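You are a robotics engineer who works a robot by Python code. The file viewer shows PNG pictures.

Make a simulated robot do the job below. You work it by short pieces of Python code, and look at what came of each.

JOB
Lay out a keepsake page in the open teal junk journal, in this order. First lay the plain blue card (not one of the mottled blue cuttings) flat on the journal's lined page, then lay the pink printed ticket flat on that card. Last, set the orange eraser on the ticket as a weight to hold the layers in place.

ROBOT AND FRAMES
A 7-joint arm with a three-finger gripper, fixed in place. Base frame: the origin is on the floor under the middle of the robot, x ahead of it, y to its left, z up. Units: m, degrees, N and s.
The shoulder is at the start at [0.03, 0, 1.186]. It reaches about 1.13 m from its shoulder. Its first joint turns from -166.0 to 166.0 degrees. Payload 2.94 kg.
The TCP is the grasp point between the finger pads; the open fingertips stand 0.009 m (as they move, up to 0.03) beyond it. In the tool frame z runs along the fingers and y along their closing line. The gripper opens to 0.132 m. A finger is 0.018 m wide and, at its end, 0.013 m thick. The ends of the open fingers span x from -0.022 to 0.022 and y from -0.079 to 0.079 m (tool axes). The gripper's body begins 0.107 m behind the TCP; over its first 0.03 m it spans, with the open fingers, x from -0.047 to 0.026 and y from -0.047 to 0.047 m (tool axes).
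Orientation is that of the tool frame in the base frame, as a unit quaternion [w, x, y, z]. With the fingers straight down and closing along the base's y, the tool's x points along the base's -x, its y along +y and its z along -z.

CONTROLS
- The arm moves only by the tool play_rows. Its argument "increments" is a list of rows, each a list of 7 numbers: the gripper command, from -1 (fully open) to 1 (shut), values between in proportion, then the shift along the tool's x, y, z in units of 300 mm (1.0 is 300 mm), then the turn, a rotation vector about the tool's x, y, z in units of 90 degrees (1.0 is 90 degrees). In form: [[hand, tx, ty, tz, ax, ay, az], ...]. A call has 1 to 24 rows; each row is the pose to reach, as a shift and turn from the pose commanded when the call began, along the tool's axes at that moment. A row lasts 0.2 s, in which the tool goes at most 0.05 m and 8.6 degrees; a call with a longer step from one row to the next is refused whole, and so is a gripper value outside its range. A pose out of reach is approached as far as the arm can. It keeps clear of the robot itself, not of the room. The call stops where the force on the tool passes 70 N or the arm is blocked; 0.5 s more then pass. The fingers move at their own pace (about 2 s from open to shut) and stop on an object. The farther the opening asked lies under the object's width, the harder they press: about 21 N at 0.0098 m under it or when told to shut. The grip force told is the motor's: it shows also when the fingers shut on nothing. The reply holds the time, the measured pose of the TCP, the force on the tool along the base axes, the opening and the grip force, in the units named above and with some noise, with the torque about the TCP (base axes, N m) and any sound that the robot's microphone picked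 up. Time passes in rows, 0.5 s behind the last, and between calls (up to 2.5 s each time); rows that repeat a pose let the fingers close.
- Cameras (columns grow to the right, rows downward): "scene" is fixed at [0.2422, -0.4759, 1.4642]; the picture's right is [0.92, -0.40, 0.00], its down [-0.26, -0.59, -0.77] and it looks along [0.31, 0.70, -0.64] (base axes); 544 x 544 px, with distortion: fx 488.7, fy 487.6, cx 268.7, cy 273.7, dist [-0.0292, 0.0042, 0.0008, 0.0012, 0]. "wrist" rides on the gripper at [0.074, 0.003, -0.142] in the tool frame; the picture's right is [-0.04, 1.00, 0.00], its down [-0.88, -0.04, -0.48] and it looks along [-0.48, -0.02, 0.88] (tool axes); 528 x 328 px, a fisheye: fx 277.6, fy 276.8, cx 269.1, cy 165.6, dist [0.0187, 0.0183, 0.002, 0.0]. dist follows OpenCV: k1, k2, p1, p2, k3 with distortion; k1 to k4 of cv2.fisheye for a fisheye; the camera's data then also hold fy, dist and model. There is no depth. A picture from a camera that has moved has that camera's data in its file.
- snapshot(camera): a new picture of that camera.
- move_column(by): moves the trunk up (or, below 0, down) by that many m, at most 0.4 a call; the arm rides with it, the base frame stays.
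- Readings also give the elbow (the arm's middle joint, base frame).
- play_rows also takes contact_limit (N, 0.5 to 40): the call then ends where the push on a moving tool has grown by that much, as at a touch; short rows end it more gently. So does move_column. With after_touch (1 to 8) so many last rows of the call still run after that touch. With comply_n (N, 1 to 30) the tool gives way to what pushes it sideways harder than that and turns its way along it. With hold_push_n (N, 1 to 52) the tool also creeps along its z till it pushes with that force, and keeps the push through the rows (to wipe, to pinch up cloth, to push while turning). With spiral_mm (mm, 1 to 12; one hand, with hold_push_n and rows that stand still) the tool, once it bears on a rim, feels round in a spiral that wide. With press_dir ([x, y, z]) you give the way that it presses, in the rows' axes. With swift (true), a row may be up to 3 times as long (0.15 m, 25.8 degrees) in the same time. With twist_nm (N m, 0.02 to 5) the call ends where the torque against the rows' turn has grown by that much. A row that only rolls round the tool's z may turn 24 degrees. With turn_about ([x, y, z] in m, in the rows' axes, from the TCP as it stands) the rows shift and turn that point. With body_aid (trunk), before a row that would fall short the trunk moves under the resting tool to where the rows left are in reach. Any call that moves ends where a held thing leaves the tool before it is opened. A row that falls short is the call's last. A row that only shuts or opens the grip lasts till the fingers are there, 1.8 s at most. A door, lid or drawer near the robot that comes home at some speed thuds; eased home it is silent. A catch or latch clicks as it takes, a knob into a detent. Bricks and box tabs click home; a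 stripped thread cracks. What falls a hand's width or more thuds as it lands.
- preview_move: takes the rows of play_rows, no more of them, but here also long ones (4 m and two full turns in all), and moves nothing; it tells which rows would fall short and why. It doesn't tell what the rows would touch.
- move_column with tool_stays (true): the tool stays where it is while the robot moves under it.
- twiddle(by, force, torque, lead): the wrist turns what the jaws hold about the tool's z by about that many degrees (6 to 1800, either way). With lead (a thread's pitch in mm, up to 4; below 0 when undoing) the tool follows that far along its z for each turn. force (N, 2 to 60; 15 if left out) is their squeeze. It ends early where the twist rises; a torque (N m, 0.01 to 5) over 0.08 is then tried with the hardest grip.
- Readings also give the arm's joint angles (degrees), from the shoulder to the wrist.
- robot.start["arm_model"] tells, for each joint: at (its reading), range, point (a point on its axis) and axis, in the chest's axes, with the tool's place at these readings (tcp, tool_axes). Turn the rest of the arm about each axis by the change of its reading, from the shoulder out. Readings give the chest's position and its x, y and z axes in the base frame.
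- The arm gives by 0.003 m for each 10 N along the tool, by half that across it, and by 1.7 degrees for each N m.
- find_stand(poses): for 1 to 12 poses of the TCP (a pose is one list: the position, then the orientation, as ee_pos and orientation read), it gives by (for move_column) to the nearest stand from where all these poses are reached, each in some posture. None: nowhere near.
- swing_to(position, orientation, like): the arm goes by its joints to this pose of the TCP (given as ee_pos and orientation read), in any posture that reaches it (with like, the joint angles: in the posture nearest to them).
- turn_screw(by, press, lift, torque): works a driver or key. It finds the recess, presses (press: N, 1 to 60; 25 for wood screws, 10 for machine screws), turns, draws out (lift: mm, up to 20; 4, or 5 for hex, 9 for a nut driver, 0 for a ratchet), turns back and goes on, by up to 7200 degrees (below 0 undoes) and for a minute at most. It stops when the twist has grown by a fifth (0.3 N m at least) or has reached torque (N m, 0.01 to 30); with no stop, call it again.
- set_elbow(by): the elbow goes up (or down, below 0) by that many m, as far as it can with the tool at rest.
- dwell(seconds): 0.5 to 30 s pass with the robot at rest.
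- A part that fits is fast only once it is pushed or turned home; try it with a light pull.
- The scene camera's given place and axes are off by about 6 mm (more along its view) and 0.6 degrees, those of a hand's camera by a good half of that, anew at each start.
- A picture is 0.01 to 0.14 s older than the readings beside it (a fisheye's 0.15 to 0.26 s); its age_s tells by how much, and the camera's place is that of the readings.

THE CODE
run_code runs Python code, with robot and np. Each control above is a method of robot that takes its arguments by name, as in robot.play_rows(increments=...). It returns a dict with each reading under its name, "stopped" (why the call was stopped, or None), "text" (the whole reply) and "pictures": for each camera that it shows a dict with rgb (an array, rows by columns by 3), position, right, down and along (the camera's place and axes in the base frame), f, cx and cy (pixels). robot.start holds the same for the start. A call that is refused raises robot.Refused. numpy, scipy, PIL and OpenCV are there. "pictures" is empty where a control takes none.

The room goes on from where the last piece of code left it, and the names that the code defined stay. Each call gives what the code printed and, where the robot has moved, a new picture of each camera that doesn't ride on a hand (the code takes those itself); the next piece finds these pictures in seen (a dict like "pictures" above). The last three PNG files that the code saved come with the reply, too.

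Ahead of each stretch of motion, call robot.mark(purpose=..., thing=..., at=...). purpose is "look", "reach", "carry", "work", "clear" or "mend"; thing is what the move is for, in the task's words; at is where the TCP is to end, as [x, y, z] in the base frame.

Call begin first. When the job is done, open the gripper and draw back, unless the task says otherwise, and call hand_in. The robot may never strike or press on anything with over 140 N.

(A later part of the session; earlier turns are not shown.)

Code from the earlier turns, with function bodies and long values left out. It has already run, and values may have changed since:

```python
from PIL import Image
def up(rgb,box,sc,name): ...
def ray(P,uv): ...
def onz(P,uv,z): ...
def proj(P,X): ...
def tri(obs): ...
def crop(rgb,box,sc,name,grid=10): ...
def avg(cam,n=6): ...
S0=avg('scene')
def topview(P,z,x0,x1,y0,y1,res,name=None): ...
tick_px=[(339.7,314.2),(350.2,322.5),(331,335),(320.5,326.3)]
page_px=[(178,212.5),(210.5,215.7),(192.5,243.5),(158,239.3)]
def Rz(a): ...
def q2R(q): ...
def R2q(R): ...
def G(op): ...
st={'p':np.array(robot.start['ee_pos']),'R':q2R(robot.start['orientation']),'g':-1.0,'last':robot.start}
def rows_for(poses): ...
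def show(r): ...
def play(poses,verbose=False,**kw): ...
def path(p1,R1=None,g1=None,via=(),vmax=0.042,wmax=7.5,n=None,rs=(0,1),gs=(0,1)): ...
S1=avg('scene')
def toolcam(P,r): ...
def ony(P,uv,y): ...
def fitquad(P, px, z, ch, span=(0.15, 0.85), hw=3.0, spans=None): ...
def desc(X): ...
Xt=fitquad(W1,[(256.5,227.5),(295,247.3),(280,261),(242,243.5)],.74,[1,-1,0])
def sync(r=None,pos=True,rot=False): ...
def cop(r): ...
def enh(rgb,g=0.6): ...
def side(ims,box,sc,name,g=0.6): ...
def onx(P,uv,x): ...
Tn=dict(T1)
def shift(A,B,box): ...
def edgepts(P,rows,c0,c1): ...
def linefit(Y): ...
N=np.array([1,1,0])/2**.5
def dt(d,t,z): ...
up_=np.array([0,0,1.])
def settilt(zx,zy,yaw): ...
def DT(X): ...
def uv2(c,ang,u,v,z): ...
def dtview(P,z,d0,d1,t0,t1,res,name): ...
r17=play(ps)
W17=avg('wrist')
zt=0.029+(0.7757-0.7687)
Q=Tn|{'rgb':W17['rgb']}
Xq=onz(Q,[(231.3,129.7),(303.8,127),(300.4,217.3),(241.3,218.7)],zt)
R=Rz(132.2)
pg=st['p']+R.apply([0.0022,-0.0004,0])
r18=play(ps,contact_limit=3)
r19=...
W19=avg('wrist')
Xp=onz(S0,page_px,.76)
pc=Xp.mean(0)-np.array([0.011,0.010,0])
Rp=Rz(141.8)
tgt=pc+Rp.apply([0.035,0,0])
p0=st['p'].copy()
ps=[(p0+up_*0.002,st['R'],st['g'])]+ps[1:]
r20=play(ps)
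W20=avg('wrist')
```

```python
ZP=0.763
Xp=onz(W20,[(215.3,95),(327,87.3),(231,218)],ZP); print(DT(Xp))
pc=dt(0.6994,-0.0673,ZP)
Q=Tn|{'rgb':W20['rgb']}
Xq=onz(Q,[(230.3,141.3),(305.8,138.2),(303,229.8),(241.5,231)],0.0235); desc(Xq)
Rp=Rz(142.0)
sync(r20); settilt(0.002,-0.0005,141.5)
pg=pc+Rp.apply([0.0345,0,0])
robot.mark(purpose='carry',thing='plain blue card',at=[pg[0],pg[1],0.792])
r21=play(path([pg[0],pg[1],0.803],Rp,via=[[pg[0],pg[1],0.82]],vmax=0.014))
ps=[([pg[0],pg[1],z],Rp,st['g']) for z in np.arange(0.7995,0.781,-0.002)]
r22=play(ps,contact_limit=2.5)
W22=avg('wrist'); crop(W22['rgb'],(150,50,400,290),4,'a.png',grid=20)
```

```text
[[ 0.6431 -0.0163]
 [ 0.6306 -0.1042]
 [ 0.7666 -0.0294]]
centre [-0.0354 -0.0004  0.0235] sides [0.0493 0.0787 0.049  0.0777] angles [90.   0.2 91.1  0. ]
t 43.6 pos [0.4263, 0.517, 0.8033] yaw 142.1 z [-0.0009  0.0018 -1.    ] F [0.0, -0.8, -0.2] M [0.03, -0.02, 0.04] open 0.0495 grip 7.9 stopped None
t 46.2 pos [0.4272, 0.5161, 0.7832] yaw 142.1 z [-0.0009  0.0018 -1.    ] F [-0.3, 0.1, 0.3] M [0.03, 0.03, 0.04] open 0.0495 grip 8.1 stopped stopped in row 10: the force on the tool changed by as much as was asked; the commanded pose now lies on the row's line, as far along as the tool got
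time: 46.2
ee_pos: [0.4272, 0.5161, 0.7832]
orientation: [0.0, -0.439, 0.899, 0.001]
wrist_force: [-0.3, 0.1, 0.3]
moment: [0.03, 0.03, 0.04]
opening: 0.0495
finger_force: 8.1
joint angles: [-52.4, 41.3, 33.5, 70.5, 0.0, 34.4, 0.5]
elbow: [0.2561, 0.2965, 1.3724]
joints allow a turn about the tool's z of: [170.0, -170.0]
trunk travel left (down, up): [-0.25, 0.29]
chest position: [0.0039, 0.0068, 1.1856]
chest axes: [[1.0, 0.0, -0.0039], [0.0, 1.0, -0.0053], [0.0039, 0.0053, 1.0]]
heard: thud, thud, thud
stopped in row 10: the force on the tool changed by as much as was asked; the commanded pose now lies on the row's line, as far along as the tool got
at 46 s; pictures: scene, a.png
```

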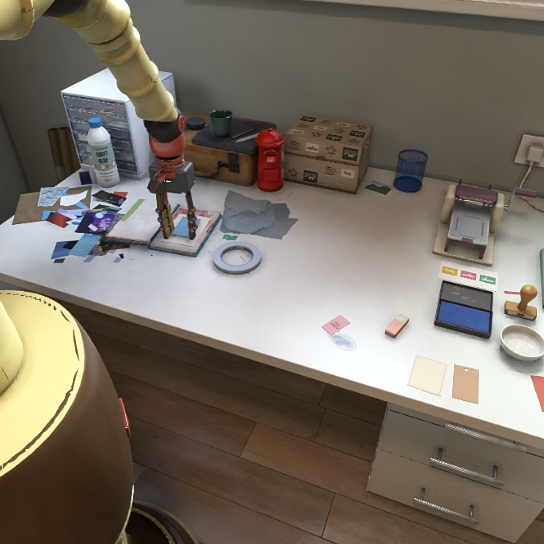

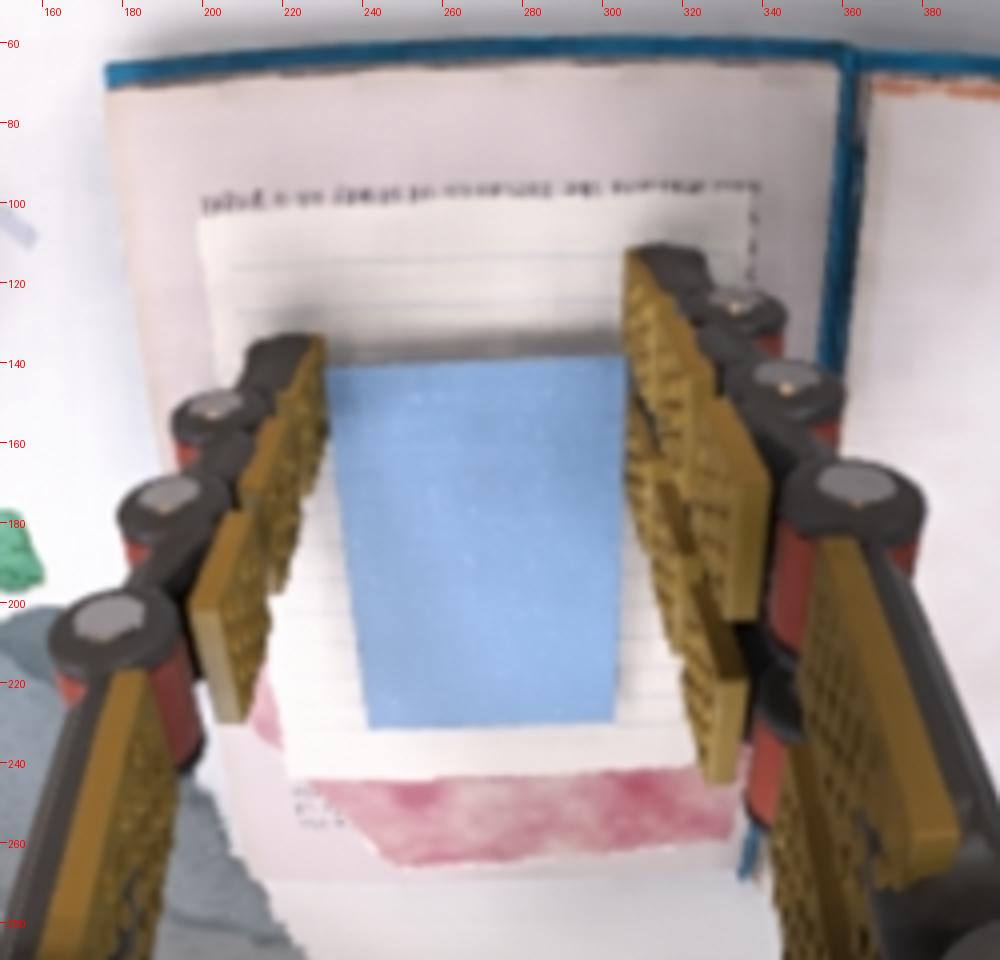

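```python
print(r21['text']); print(r20['text'])
S22=avg('scene',8)
a=Image.fromarray(S22['rgb']).resize((1088,1088),Image.BICUBIC); a.save('a.png')
A=S1['rgb'].astype(float); B=S22['rgb'].astype(float); B*=np.median(A/(B+1),axis=(0,1))
d=np.clip(np.abs(A-B).max(2)*4,0,255).astype(np.uint8)
Image.fromarray(d).resize((1088,1088)).save('b.png')
crop(W22['rgb'],(0,0,528,328),2,'c.png',grid=50)
```

```text
time: 43.6
ee_pos: [0.4263, 0.517, 0.8033]
orientation: [0.0, -0.439, 0.899, 0.001]
wrist_force: [0.0, -0.8, -0.2]
moment: [0.03, -0.02, 0.04]
opening: 0.0495
finger_force: 7.9
joint angles: [-52.5, 39.4, 33.2, 71.6, -0.1, 35.4, 0.6]
elbow: [0.2545, 0.2916, 1.3864]
joints allow a turn about the tool's z of: [170.0, -170.0]
trunk travel left (down, up): [-0.25, 0.29]
chest position: [0.0039, 0.0068, 1.1856]
chest axes: [[1.0, 0.0, -0.0039], [0.0, 1.0, -0.0053], [0.0039, 0.0053, 1.0]]
time: 42.5
ee_pos: [0.4248, 0.5089, 0.8341]
orientation: [0.001, -0.434, 0.901, -0.001]
wrist_force: [0.3, 0.0, 0.3]
moment: [0.04, 0.03, -0.01]
opening: 0.0495
finger_force: 7.9
joint angles: [-52.3, 35.7, 33.0, 74.0, -0.1, 36.9, 0.9]
elbow: [0.2455, 0.2809, 1.4086]
joints allow a turn about the tool's z of: [170.0, -170.0]
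trunk travel left (down, up): [-0.25, 0.29]
chest position: [0.0039, 0.0066, 1.1856]
chest axes: [[1.0, 0.0, -0.0039], [0.0, 1.0, -0.0051], [0.0039, 0.0051, 1.0]]
at 46 s; pictures: a.png, b.png, c.png
```

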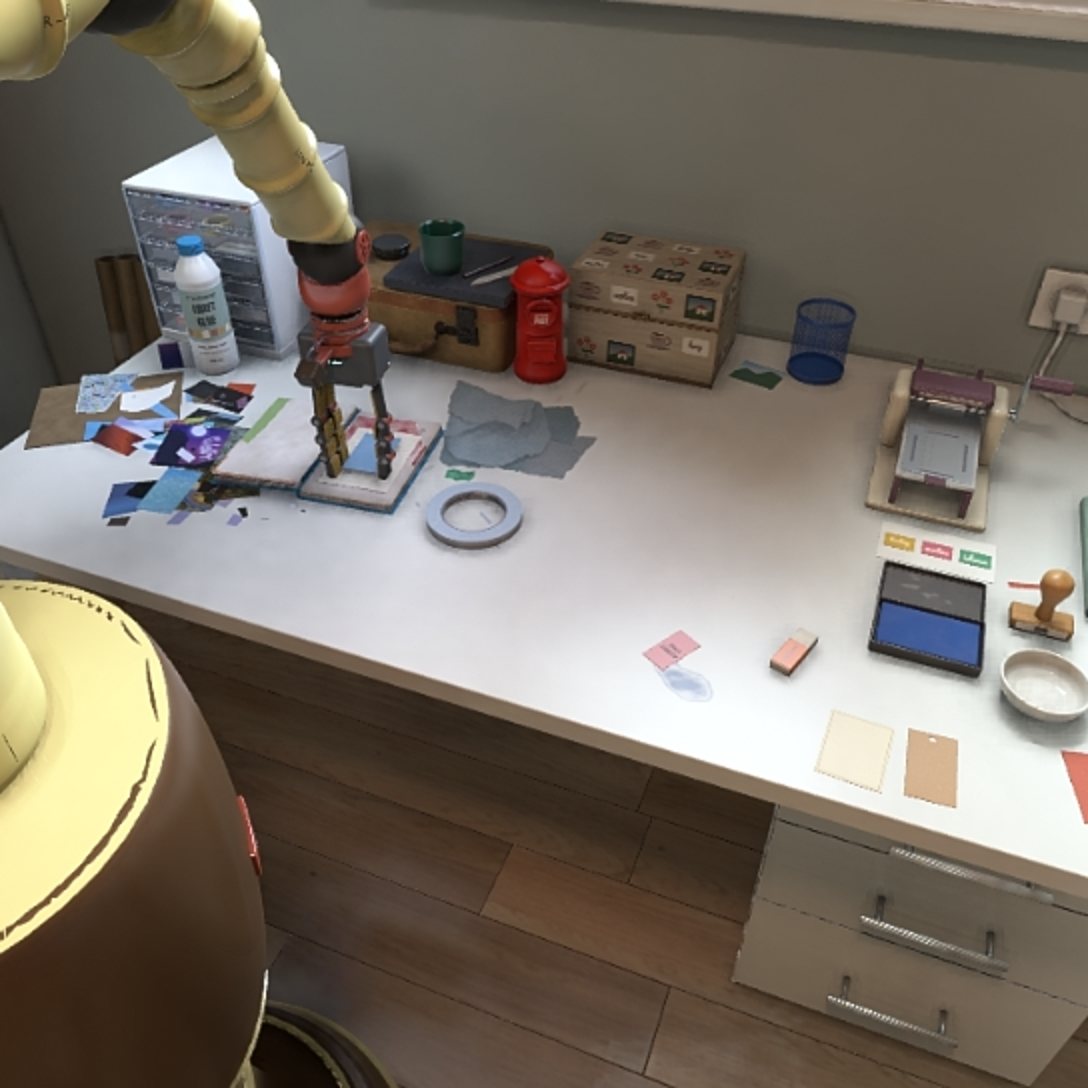

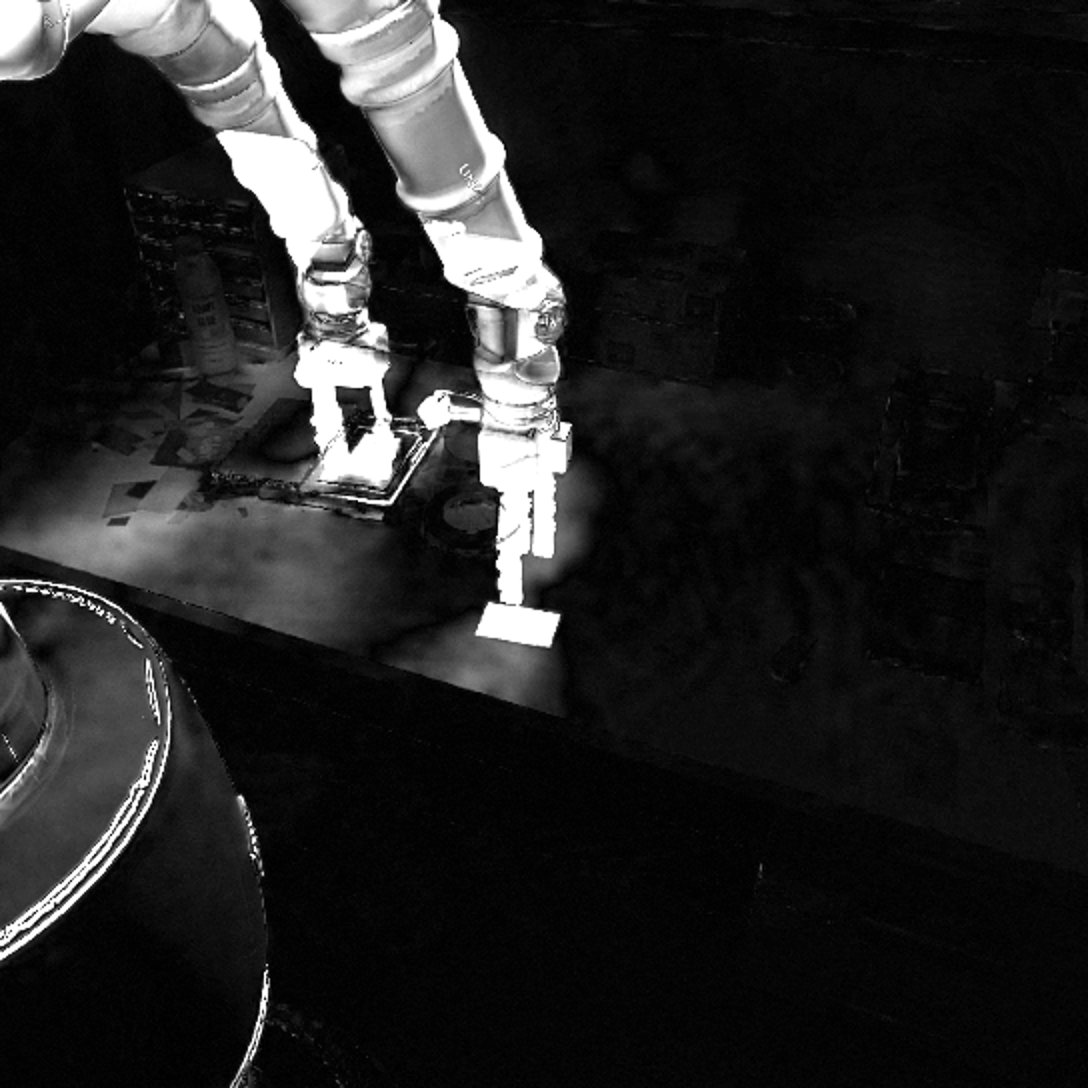

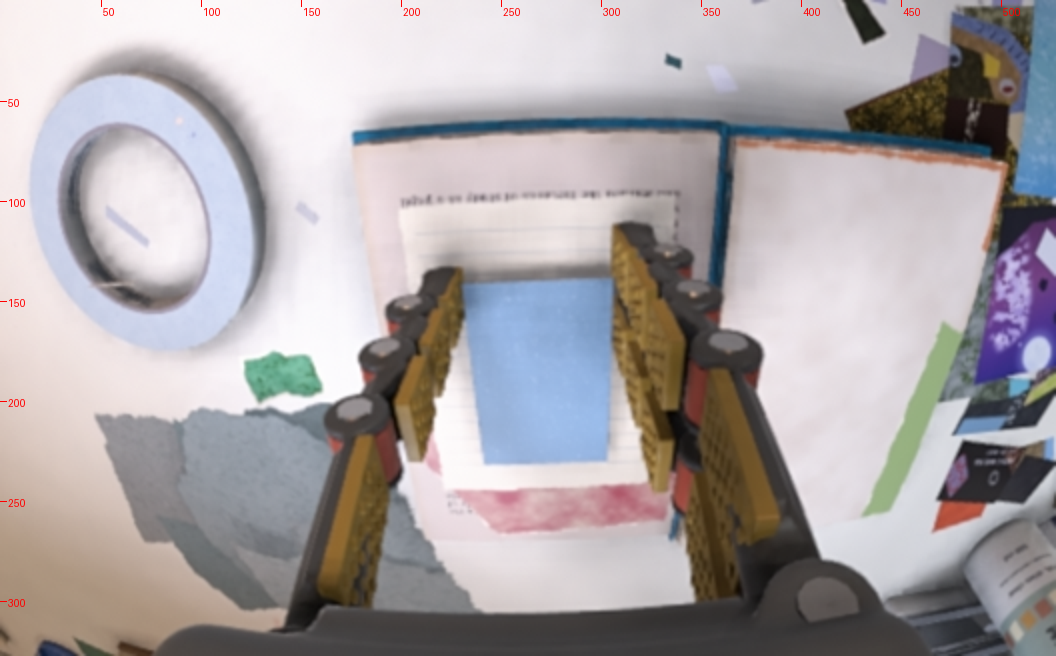

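```python
crop(S1['rgb'],(100,190,235,270),8,'a.png'); crop(S22['rgb'],(100,190,235,270),8,'b.png')
```

```text
at 46 s; pictures: a.png, b.png
```

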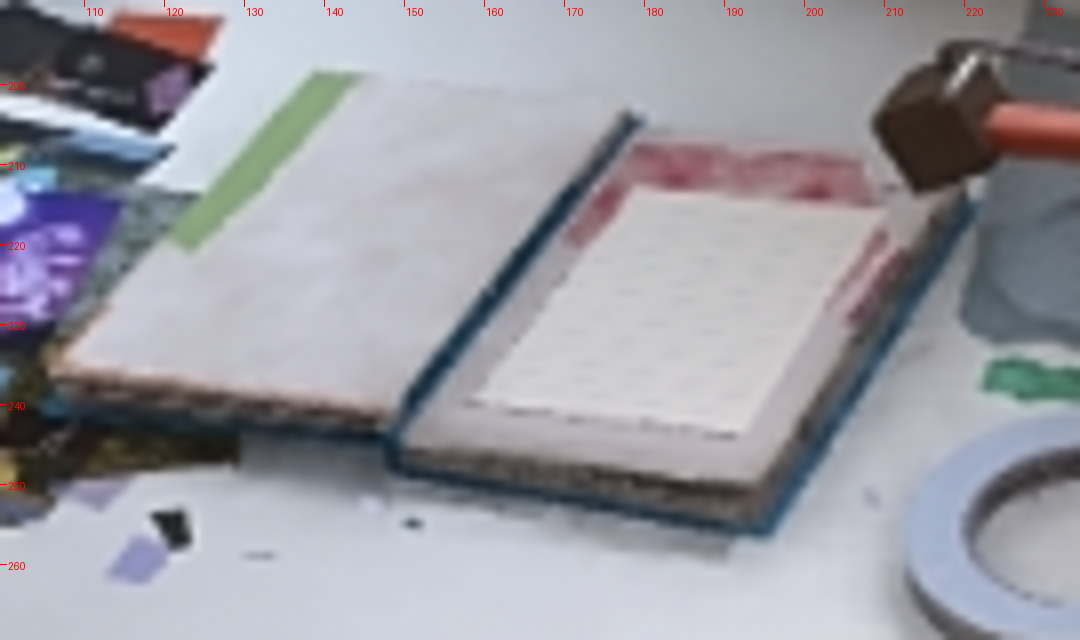

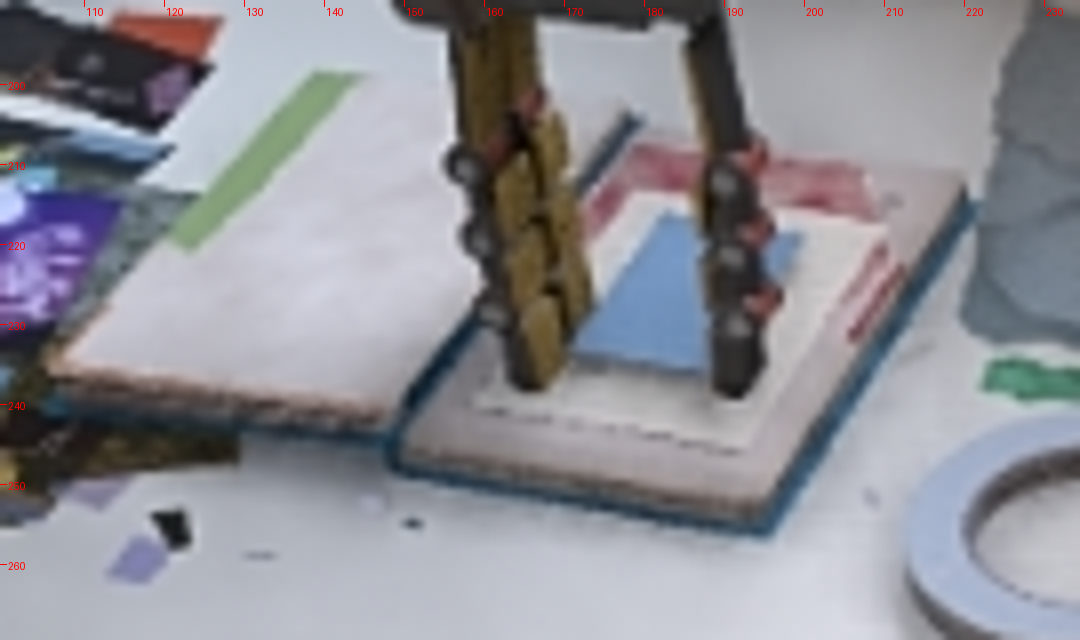

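```python
p0=st['p'].copy()
robot.mark(purpose='clear',thing='plain blue card',at=(p0+up_*0.04).tolist())
ps=[(p0,st['R'],G(0.064))]+[(p0+up_*h,st['R'],G(0.064)) for h in (0.001,0.003,0.006,0.010,0.017,0.027,0.036,0.040)]
r23=play(ps,True)
W23=avg('wrist'); crop(W23['rgb'],(150,40,400,280),4,'a.png',grid=20)
S23=avg('scene'); crop(S23['rgb'],(100,190,235,270),8,'b.png')
```

```text
t 49.2 pos [0.4269, 0.5167, 0.8244] yaw 141.8 z [ 0.  0. -1.] F [0.2, 0.0, -0.3] M [-0.02, 0.0, 0.05] open 0.0644 grip 0.0 stopped None
time: 49.2
ee_pos: [0.4269, 0.5167, 0.8244]
orientation: [0.0, -0.437, 0.899, 0.0]
wrist_force: [0.2, 0.0, -0.3]
moment: [-0.02, 0.0, 0.05]
opening: 0.0644
finger_force: 0.0
joint angles: [-52.5, 37.4, 32.7, 72.6, 0.0, 37.0, 0.6]
elbow: [0.2491, 0.2902, 1.402]
joints allow a turn about the tool's z of: [170.0, -170.0]
trunk travel left (down, up): [-0.25, 0.29]
chest position: [0.0037, 0.0066, 1.1856]
chest axes: [[1.0, 0.0, -0.0037], [0.0, 1.0, -0.0052], [0.0037, 0.0052, 1.0]]
at 49 s; pictures: scene, a.png, b.png
```

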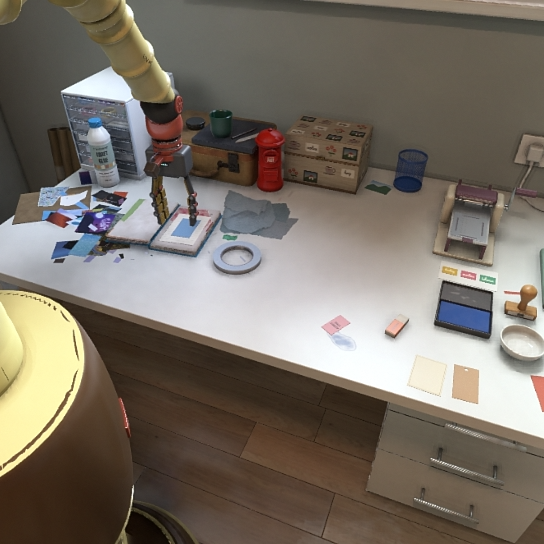

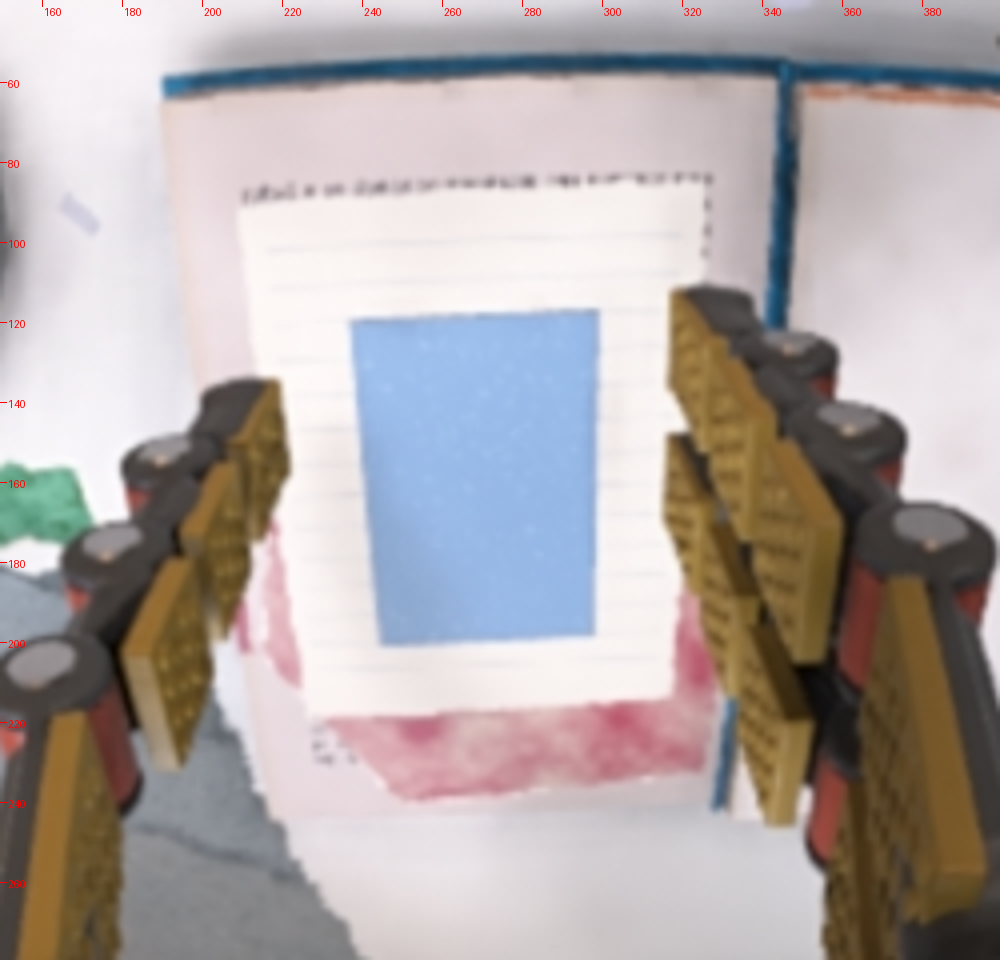

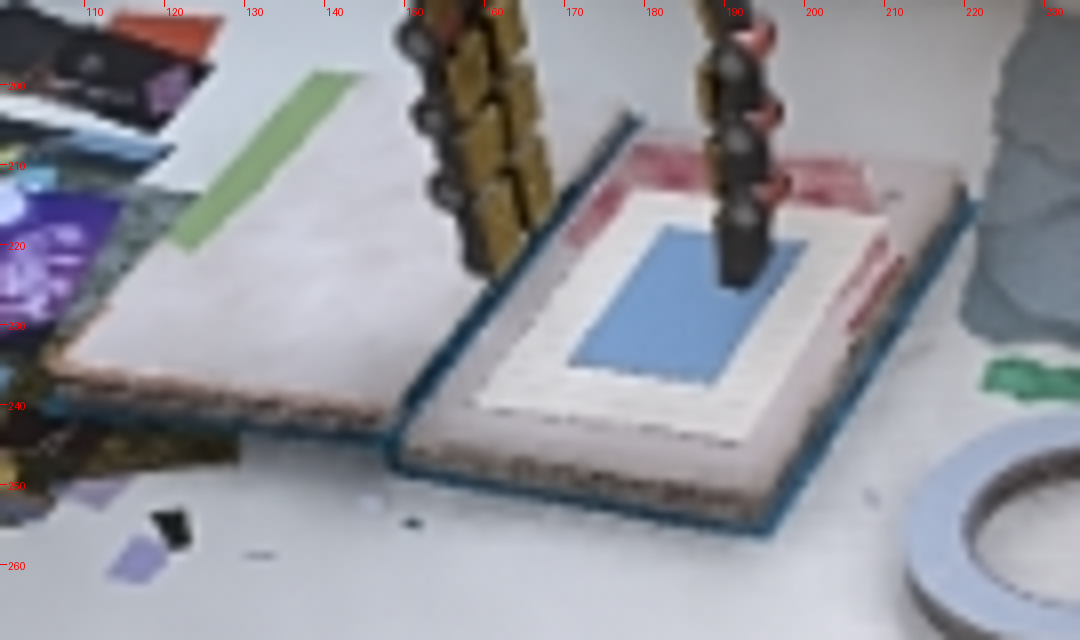

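```python
Xcard=fitquad(W23,[(237,119.3),(299.3,116.5),(298,198.3),(244.3,201)],0.756,[1,0,-1]); desc(Xcard); print(DT(Xcard.mean(0)))
sync(r23); st['R']=Rz(141.9)
tc=Xt.mean(0)
pp=uv2(tc,15.7,0.012,0.002,0.785)
chk=[(pp,Rz(105.7),0),(dt(0.415,0.37,0.77),Rz(140),0),(dt(0.375,0.37,0.763),Rz(137),0)]
print(robot.preview_move(increments=rows_for(chk))['text'])
robot.mark(purpose='reach',thing='pink printed ticket',at=[pp[0],pp[1],0.77])
ps=path(pp,Rz(105.7),G(0.005),via=[st['p']+np.array([0.04,-0.06,0.04]),pp+up_*0.07+np.array([-0.01,0.02,0])],vmax=0.042,gs=(0.1,0.85))
print(len(ps))
r24=play(ps)
W24=avg('wrist'); crop(W24['rgb'],(190,70,350,220),6,'a.png'); dtview(W24,.74,0.47,0.58,0.32,0.44,0.00015,'b.png')
```

```text
centre [0.4492 0.5452 0.756 ] sides [0.0496 0.0789 0.0498 0.0797] angles [142.   51.7 142.9  51.5]
[[ 0.7032 -0.0679]]
every row is in reach
14
t 52.4 pos [0.6493, 0.1084, 0.7843] yaw 106.1 z [-0.004  -0.0006 -1.    ] F [-0.4, -1.2, 0.4] M [-0.01, -0.01, 0.03] open 0.0067 grip 0.0 stopped None
at 52 s; pictures: scene, a.png, b.png
```

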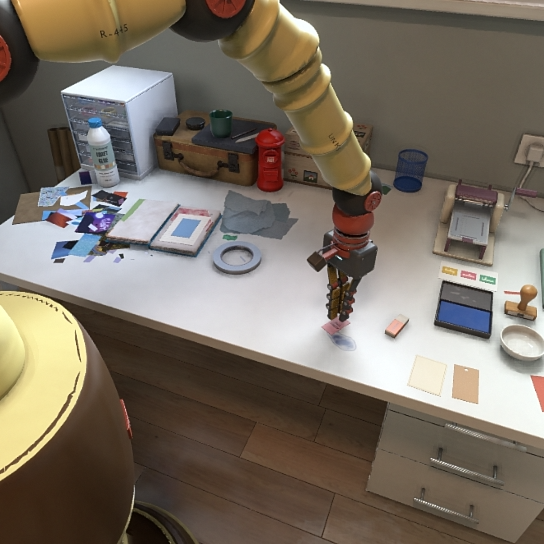

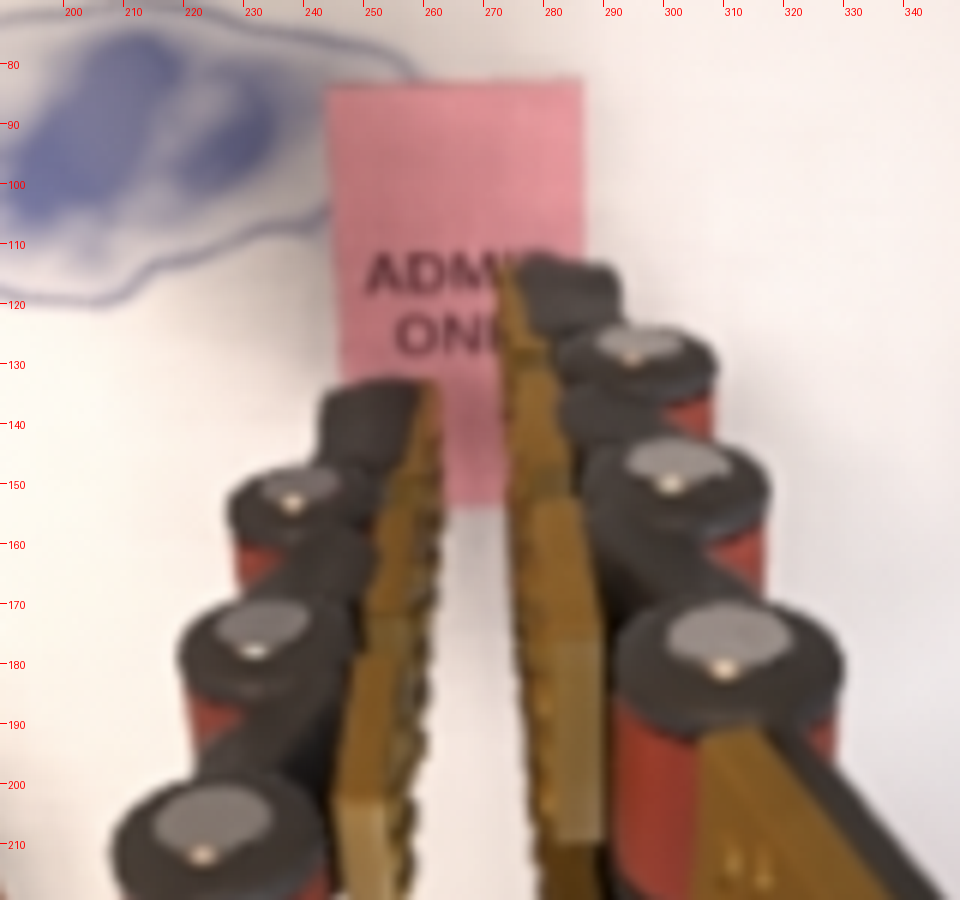

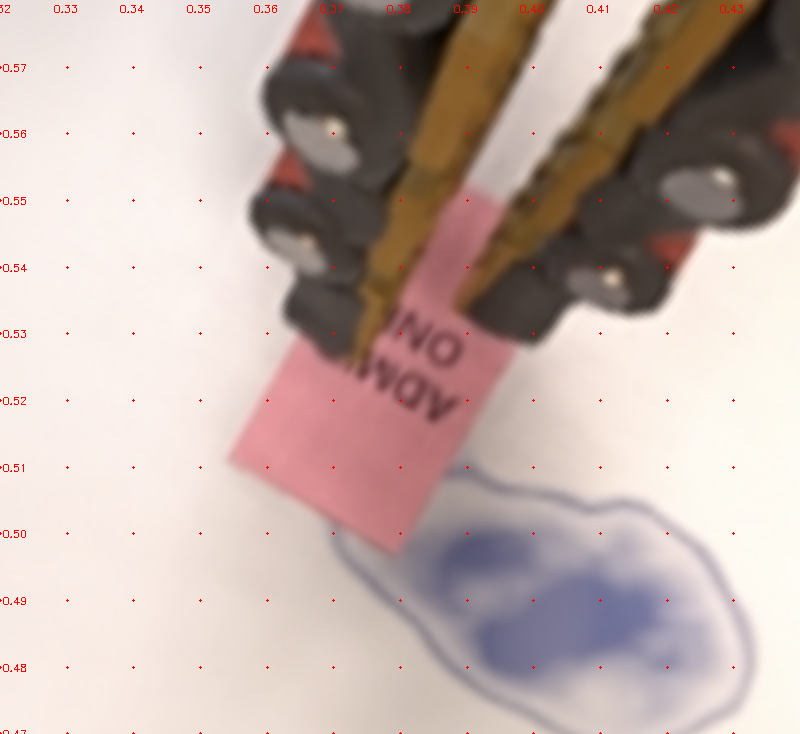

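```python
sync(r24); settilt(-0.002,-0.0005,106.0)
R=Rz(106); pp=st['p']+R.apply([-0.004,0,0])
robot.mark(purpose='reach',thing='pink printed ticket',at=[pp[0],pp[1],0.7695])
ps=[([pp[0],pp[1],z],R,st['g']) for z in (0.779,0.775,0.772,0.7705,0.769,0.7675,0.766,0.7645)]
r25=play(ps,contact_limit=2.5)
S25=avg('scene',3)
X=fitquad(S0,tick_px,.74,[1,-1,0],hw=2); 
crop(S25['rgb'],(300,290,380,360),8,'b.png')
W25=avg('wrist',3); crop(W25['rgb'],(190,60,350,210),5,'a.png')
```

```text
t 54.4 pos [0.6531, 0.1092, 0.7689] yaw 106.1 z [-0.0037 -0.0025 -1.    ] F [-0.9, 0.7, 0.4] M [-0.01, 0.0, -0.01] open 0.002 grip 1.3 stopped stopped in row 7: the force on the tool changed by as much as was asked; the commanded pose now lies on the row's line, as far along as the tool got
time: 54.4
ee_pos: [0.6531, 0.1092, 0.7689]
orientation: [-0.002, -0.14, 0.99, -0.001]
wrist_force: [-0.9, 0.7, 0.4]
moment: [-0.01, 0.0, -0.01]
opening: 0.002
finger_force: 1.3
joint angles: [-9.9, 41.0, 35.0, 71.9, -0.1, 32.1, -6.0]
elbow: [0.3985, 0.0664, 1.3672]
joints allow a turn about the tool's z of: [170.0, -160.0]
trunk travel left (down, up): [-0.25, 0.29]
chest position: [0.0058, 0.0021, 1.1849]
chest axes: [[1.0, 0.0, -0.006], [0.0, 1.0, -0.0019], [0.006, 0.0019, 1.0]]
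stopped in row 7: the force on the tool changed by as much as was asked; the commanded pose now lies on the row's line, as far along as the tool got
at 54 s; pictures: scene, b.png, a.png
```

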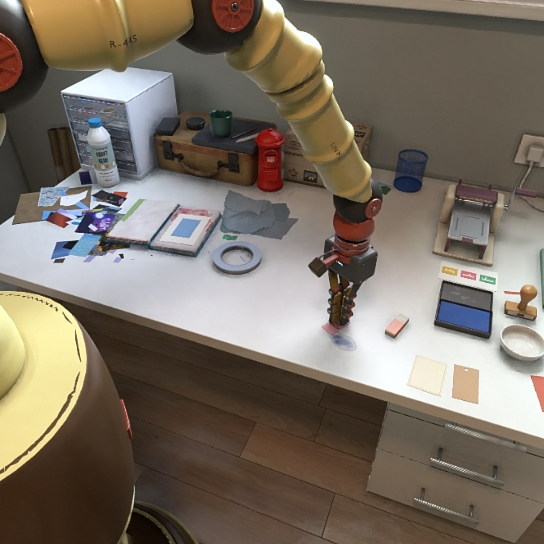

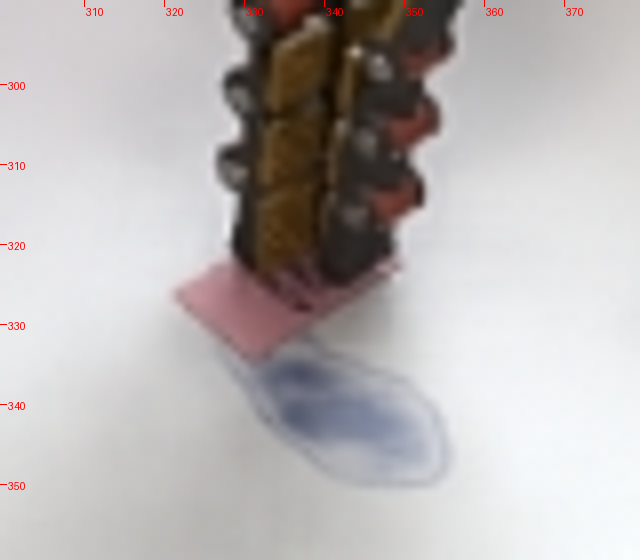

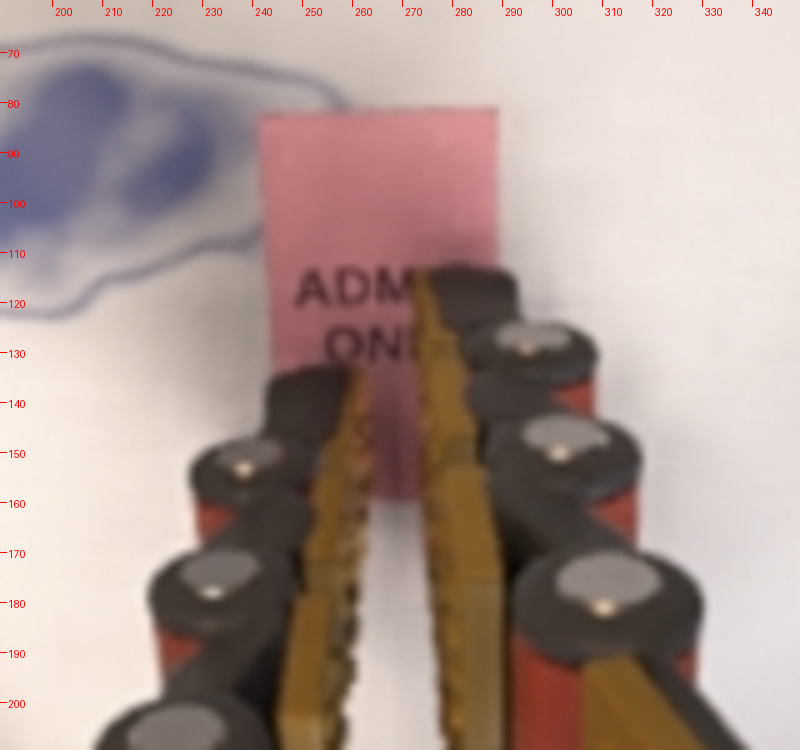

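```python
settilt(-0.003,-0.0015,106.1)
z0=st['p'][2]
tgt=dt(0.447,0.352,z0)
robot.mark(purpose='work',thing='pink printed ticket',at=dt(0.415,0.352,z0).tolist())
ps=[(st['p'].copy(),st['R'],st['g'])]*2+path(tgt,Rz(134),via=[dt(0.492,0.359,z0)],vmax=0.009,wmax=6)
print(len(ps))
r26=play(ps,hold_push_n=5); cop(r26)
W26=avg('wrist'); crop(W26['rgb'],(190,50,350,210),5,'a.png'); dtview(W26,.74,0.38,0.49,0.30,0.41,0.00015,'b.png'); print(DT(r26['ee_pos']))
```

```text
15
t 57.8 pos [0.5651, 0.0679, 0.7681] yaw 133.8 z [ 0.0011  0.0026 -1.    ] F [0.8, 2.0, 4.6] M [0.04, -0.02, -0.01] open 0.0016 grip 0.0 stopped None
tool F [-1.9736  0.8951 -4.5939] M [-0.015  -0.0421  0.01  ] cop x,y 0.0024283739178653776 -0.001994392317467096
[[0.4476 0.3516]]
at 58 s; pictures: scene, a.png, b.png
```

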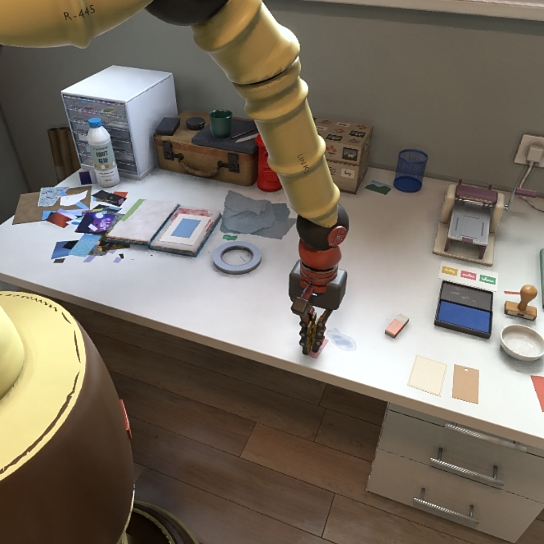

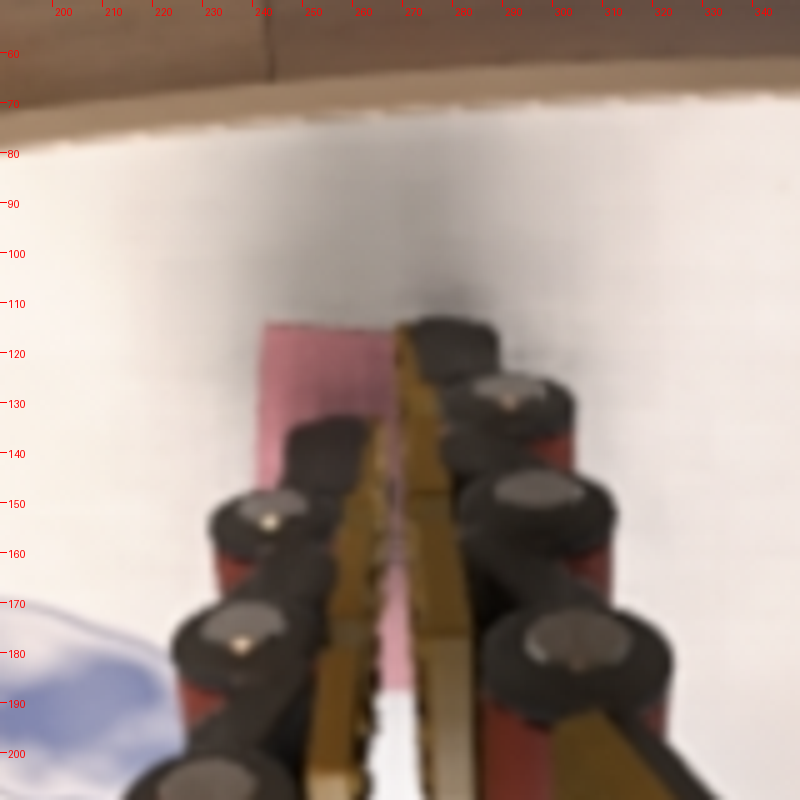

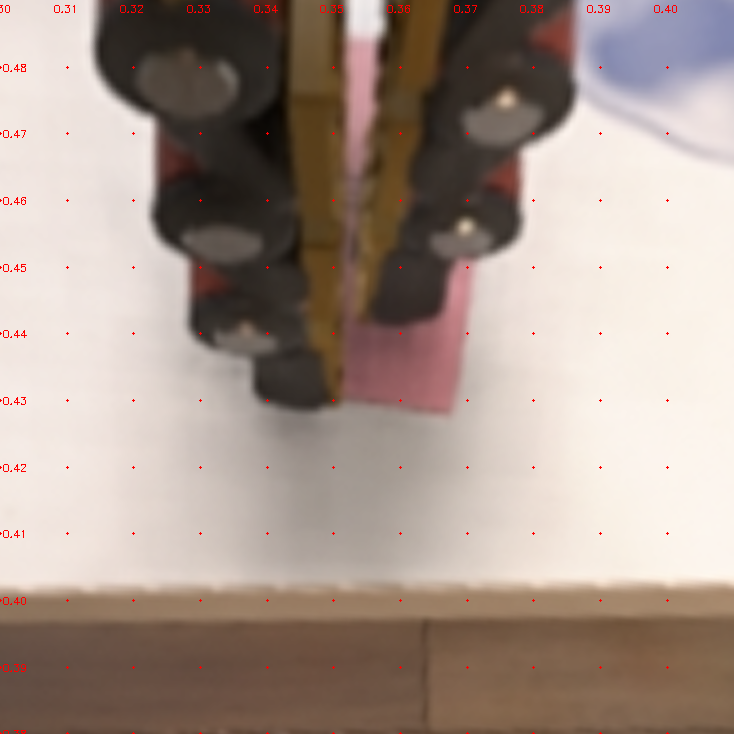

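```python
X=onz(W26,[(242.5,114),(268,115.5),(241,146),(268.5,187.5)],.74); print(DT(X))
p0=st['p'].copy(); st['R']=Rz(133.9)
tc=dt(0.457,0.3565,.74)
pp=uv2(tc,38.5,0.0165,0.0,0.7688); print(DT(pp))
robot.mark(purpose='mend',thing='pink printed ticket',at=pp.tolist())
g=G(0.002)
ps=[(p0+up_*0.004,st['R'],g)]+[(p0+(pp-p0)*s+up_*h,Rz(133.9-4*s),g) for s,h in ((0.2,0.006),(0.55,0.0065),(0.88,0.0055),(1,0.004))]
r27=play(ps)
ps=[(pp+up_*z,Rz(129.9),g) for z in (0.002,0.0005,-0.001,-0.0025,-0.004)]
r28=play(ps,contact_limit=2.5)
W28=avg('wrist',3); crop(W28['rgb'],(190,30,350,190),5,'c.png')
z0=st['p'][2]
tgt=dt(0.4255,0.356,z0)
robot.mark(purpose='work',thing='pink printed ticket',at=dt(0.415,0.356,z0).tolist())
ps=[(st['p'].copy(),st['R'],st['g'])]+path(tgt,Rz(141),vmax=0.009,wmax=6)
r29=play(ps,hold_push_n=4); cop(r29)
W29=avg('wrist'); crop(W29['rgb'],(190,50,350,210),5,'a.png'); dtview(W29,.74,0.36,0.47,0.30,0.41,0.00015,'b.png'); print(DT(r29['ee_pos']))
```

```text
[[0.4277 0.3675]
 [0.4298 0.3514]
 [0.45   0.3708]
 [0.4841 0.3546]]
[[0.4734 0.3584]]
t 59.3 pos [0.5889, 0.0801, 0.7719] yaw 129.8 z [ 0.0026 -0.0012 -1.    ] F [-0.3, 0.1, 1.5] M [0.01, 0.0, 0.02] open 0.0 grip 17.5 stopped None
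t 60.7 pos [0.588, 0.0811, 0.7667] yaw 129.8 z [ 0.0026 -0.0012 -1.    ] F [-0.3, 0.5, 1.9] M [0.02, 0.06, -0.01] open 0.0 grip 15.3 stopped stopped in row 4: the force on the tool changed by as much as was asked; the commanded pose now lies on the row's line, as far along as the tool got
time: 60.7
ee_pos: [0.588, 0.0811, 0.7667]
orientation: [0.001, -0.34, 0.94, -0.001]
wrist_force: [-0.3, 0.5, 1.9]
moment: [0.02, 0.06, -0.01]
opening: 0.0
finger_force: 15.3
joint angles: [-8.2, 33.1, 40.4, 81.9, 0.1, 24.2, -31.6]
elbow: [0.3734, 0.0492, 1.3991]
joints allow a turn about the tool's z of: [200.0, -140.0]
trunk travel left (down, up): [-0.25, 0.29]
chest position: [0.0068, 0.0015, 1.1862]
chest axes: [[1.0, 0.0, -0.0053], [0.0, 1.0, -0.0017], [0.0053, 0.0017, 1.0]]
stopped in row 4: the force on the tool changed by as much as was asked; the commanded pose now lies on the row's line, as far along as the tool got
t 62.8 pos [0.5532, 0.0491, 0.7655] yaw 141.0 z [ 0.0027 -0.0009 -1.    ] F [0.3, -0.8, 3.2] M [-0.02, 0.02, -0.05] open 0.0 grip 15.5 stopped None
tool F [ 0.4303 -0.7449 -3.1984] M [-0.0029  0.0283  0.0499] cop x,y 0.005203504860123503 0.007202408357801024
[[0.4259 0.3565]]
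at 63 s; pictures: scene, c.png, a.png, b.png
```

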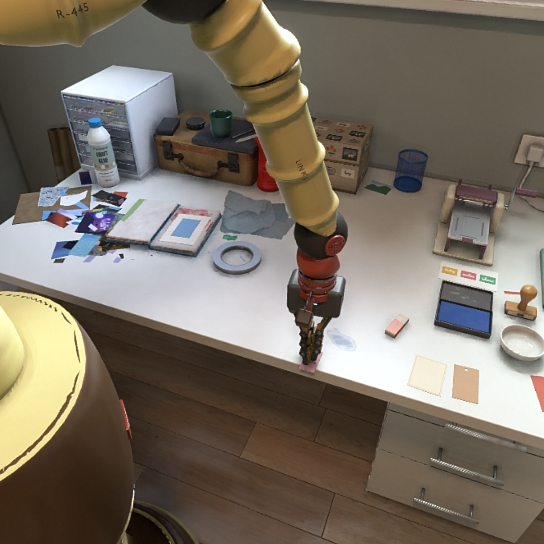

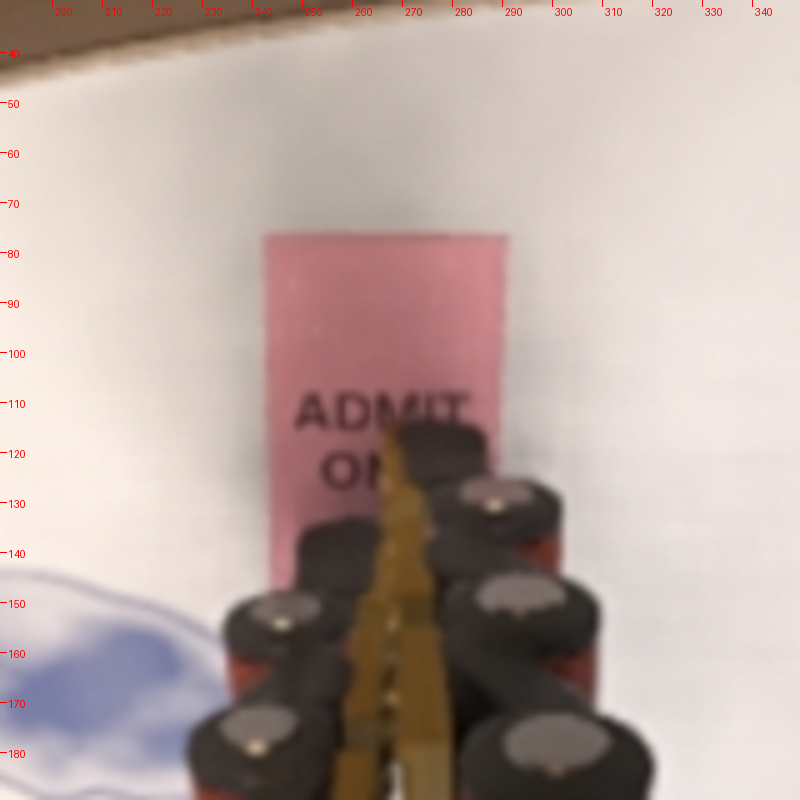

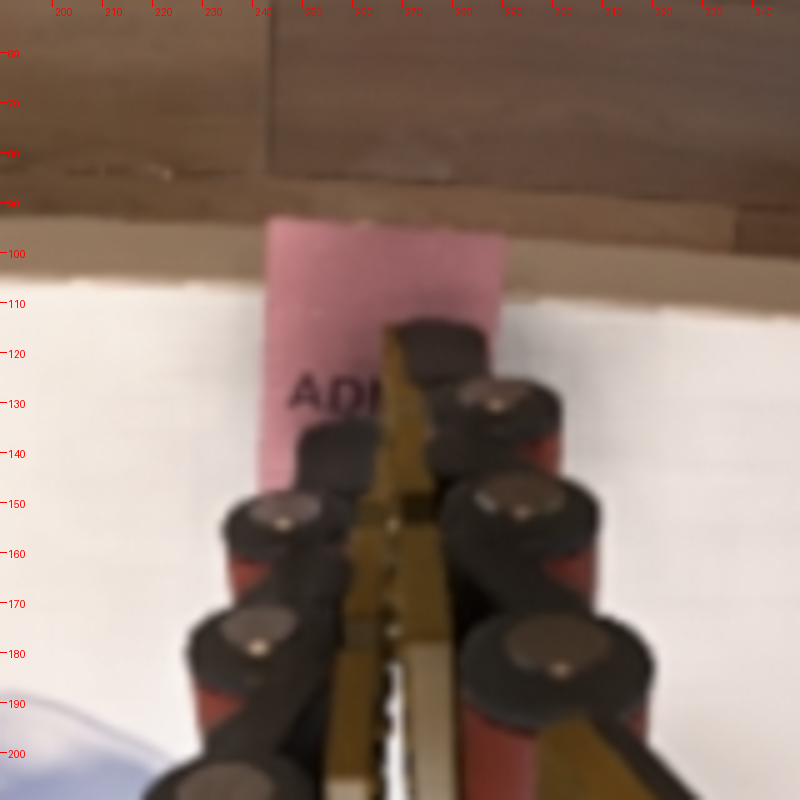

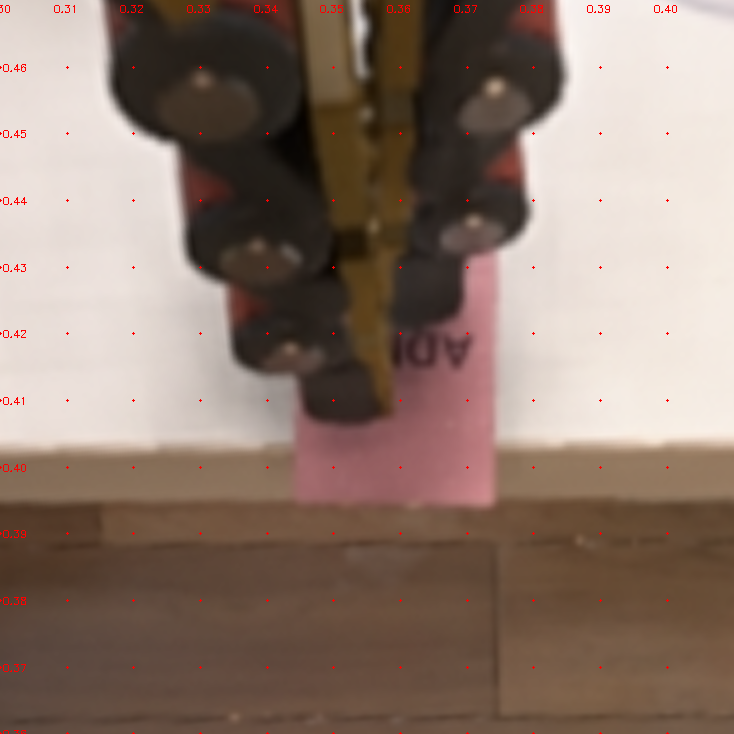

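```python
tgt=st['p']-N*0.0165
robot.mark(purpose='work',thing='pink printed ticket',at=tgt.tolist())
r30=play(path(tgt,n=4),hold_push_n=4); cop(r30)
W30=avg('wrist'); crop(W30['rgb'],(190,50,350,210),5,'a.png'); dtview(W30,.74,0.35,0.45,0.31,0.41,0.000125,'b.png'); print(DT(r30['ee_pos']))
```

```text
t 64.0 pos [0.542, 0.0385, 0.7665] yaw 141.1 z [ 0.0009  0.0027 -1.    ] F [0.8, 0.5, 1.4] M [0.01, 0.03, 0.0] open 0.0 grip 15.1 stopped None
tool F [-0.8953 -0.307  -1.3979] M [-0.0296  0.0111  0.0001] cop x,y 0.025209889811295693 0.027119955410854064
[[0.4105 0.356 ]]
at 64 s; pictures: scene, a.png, b.png
```

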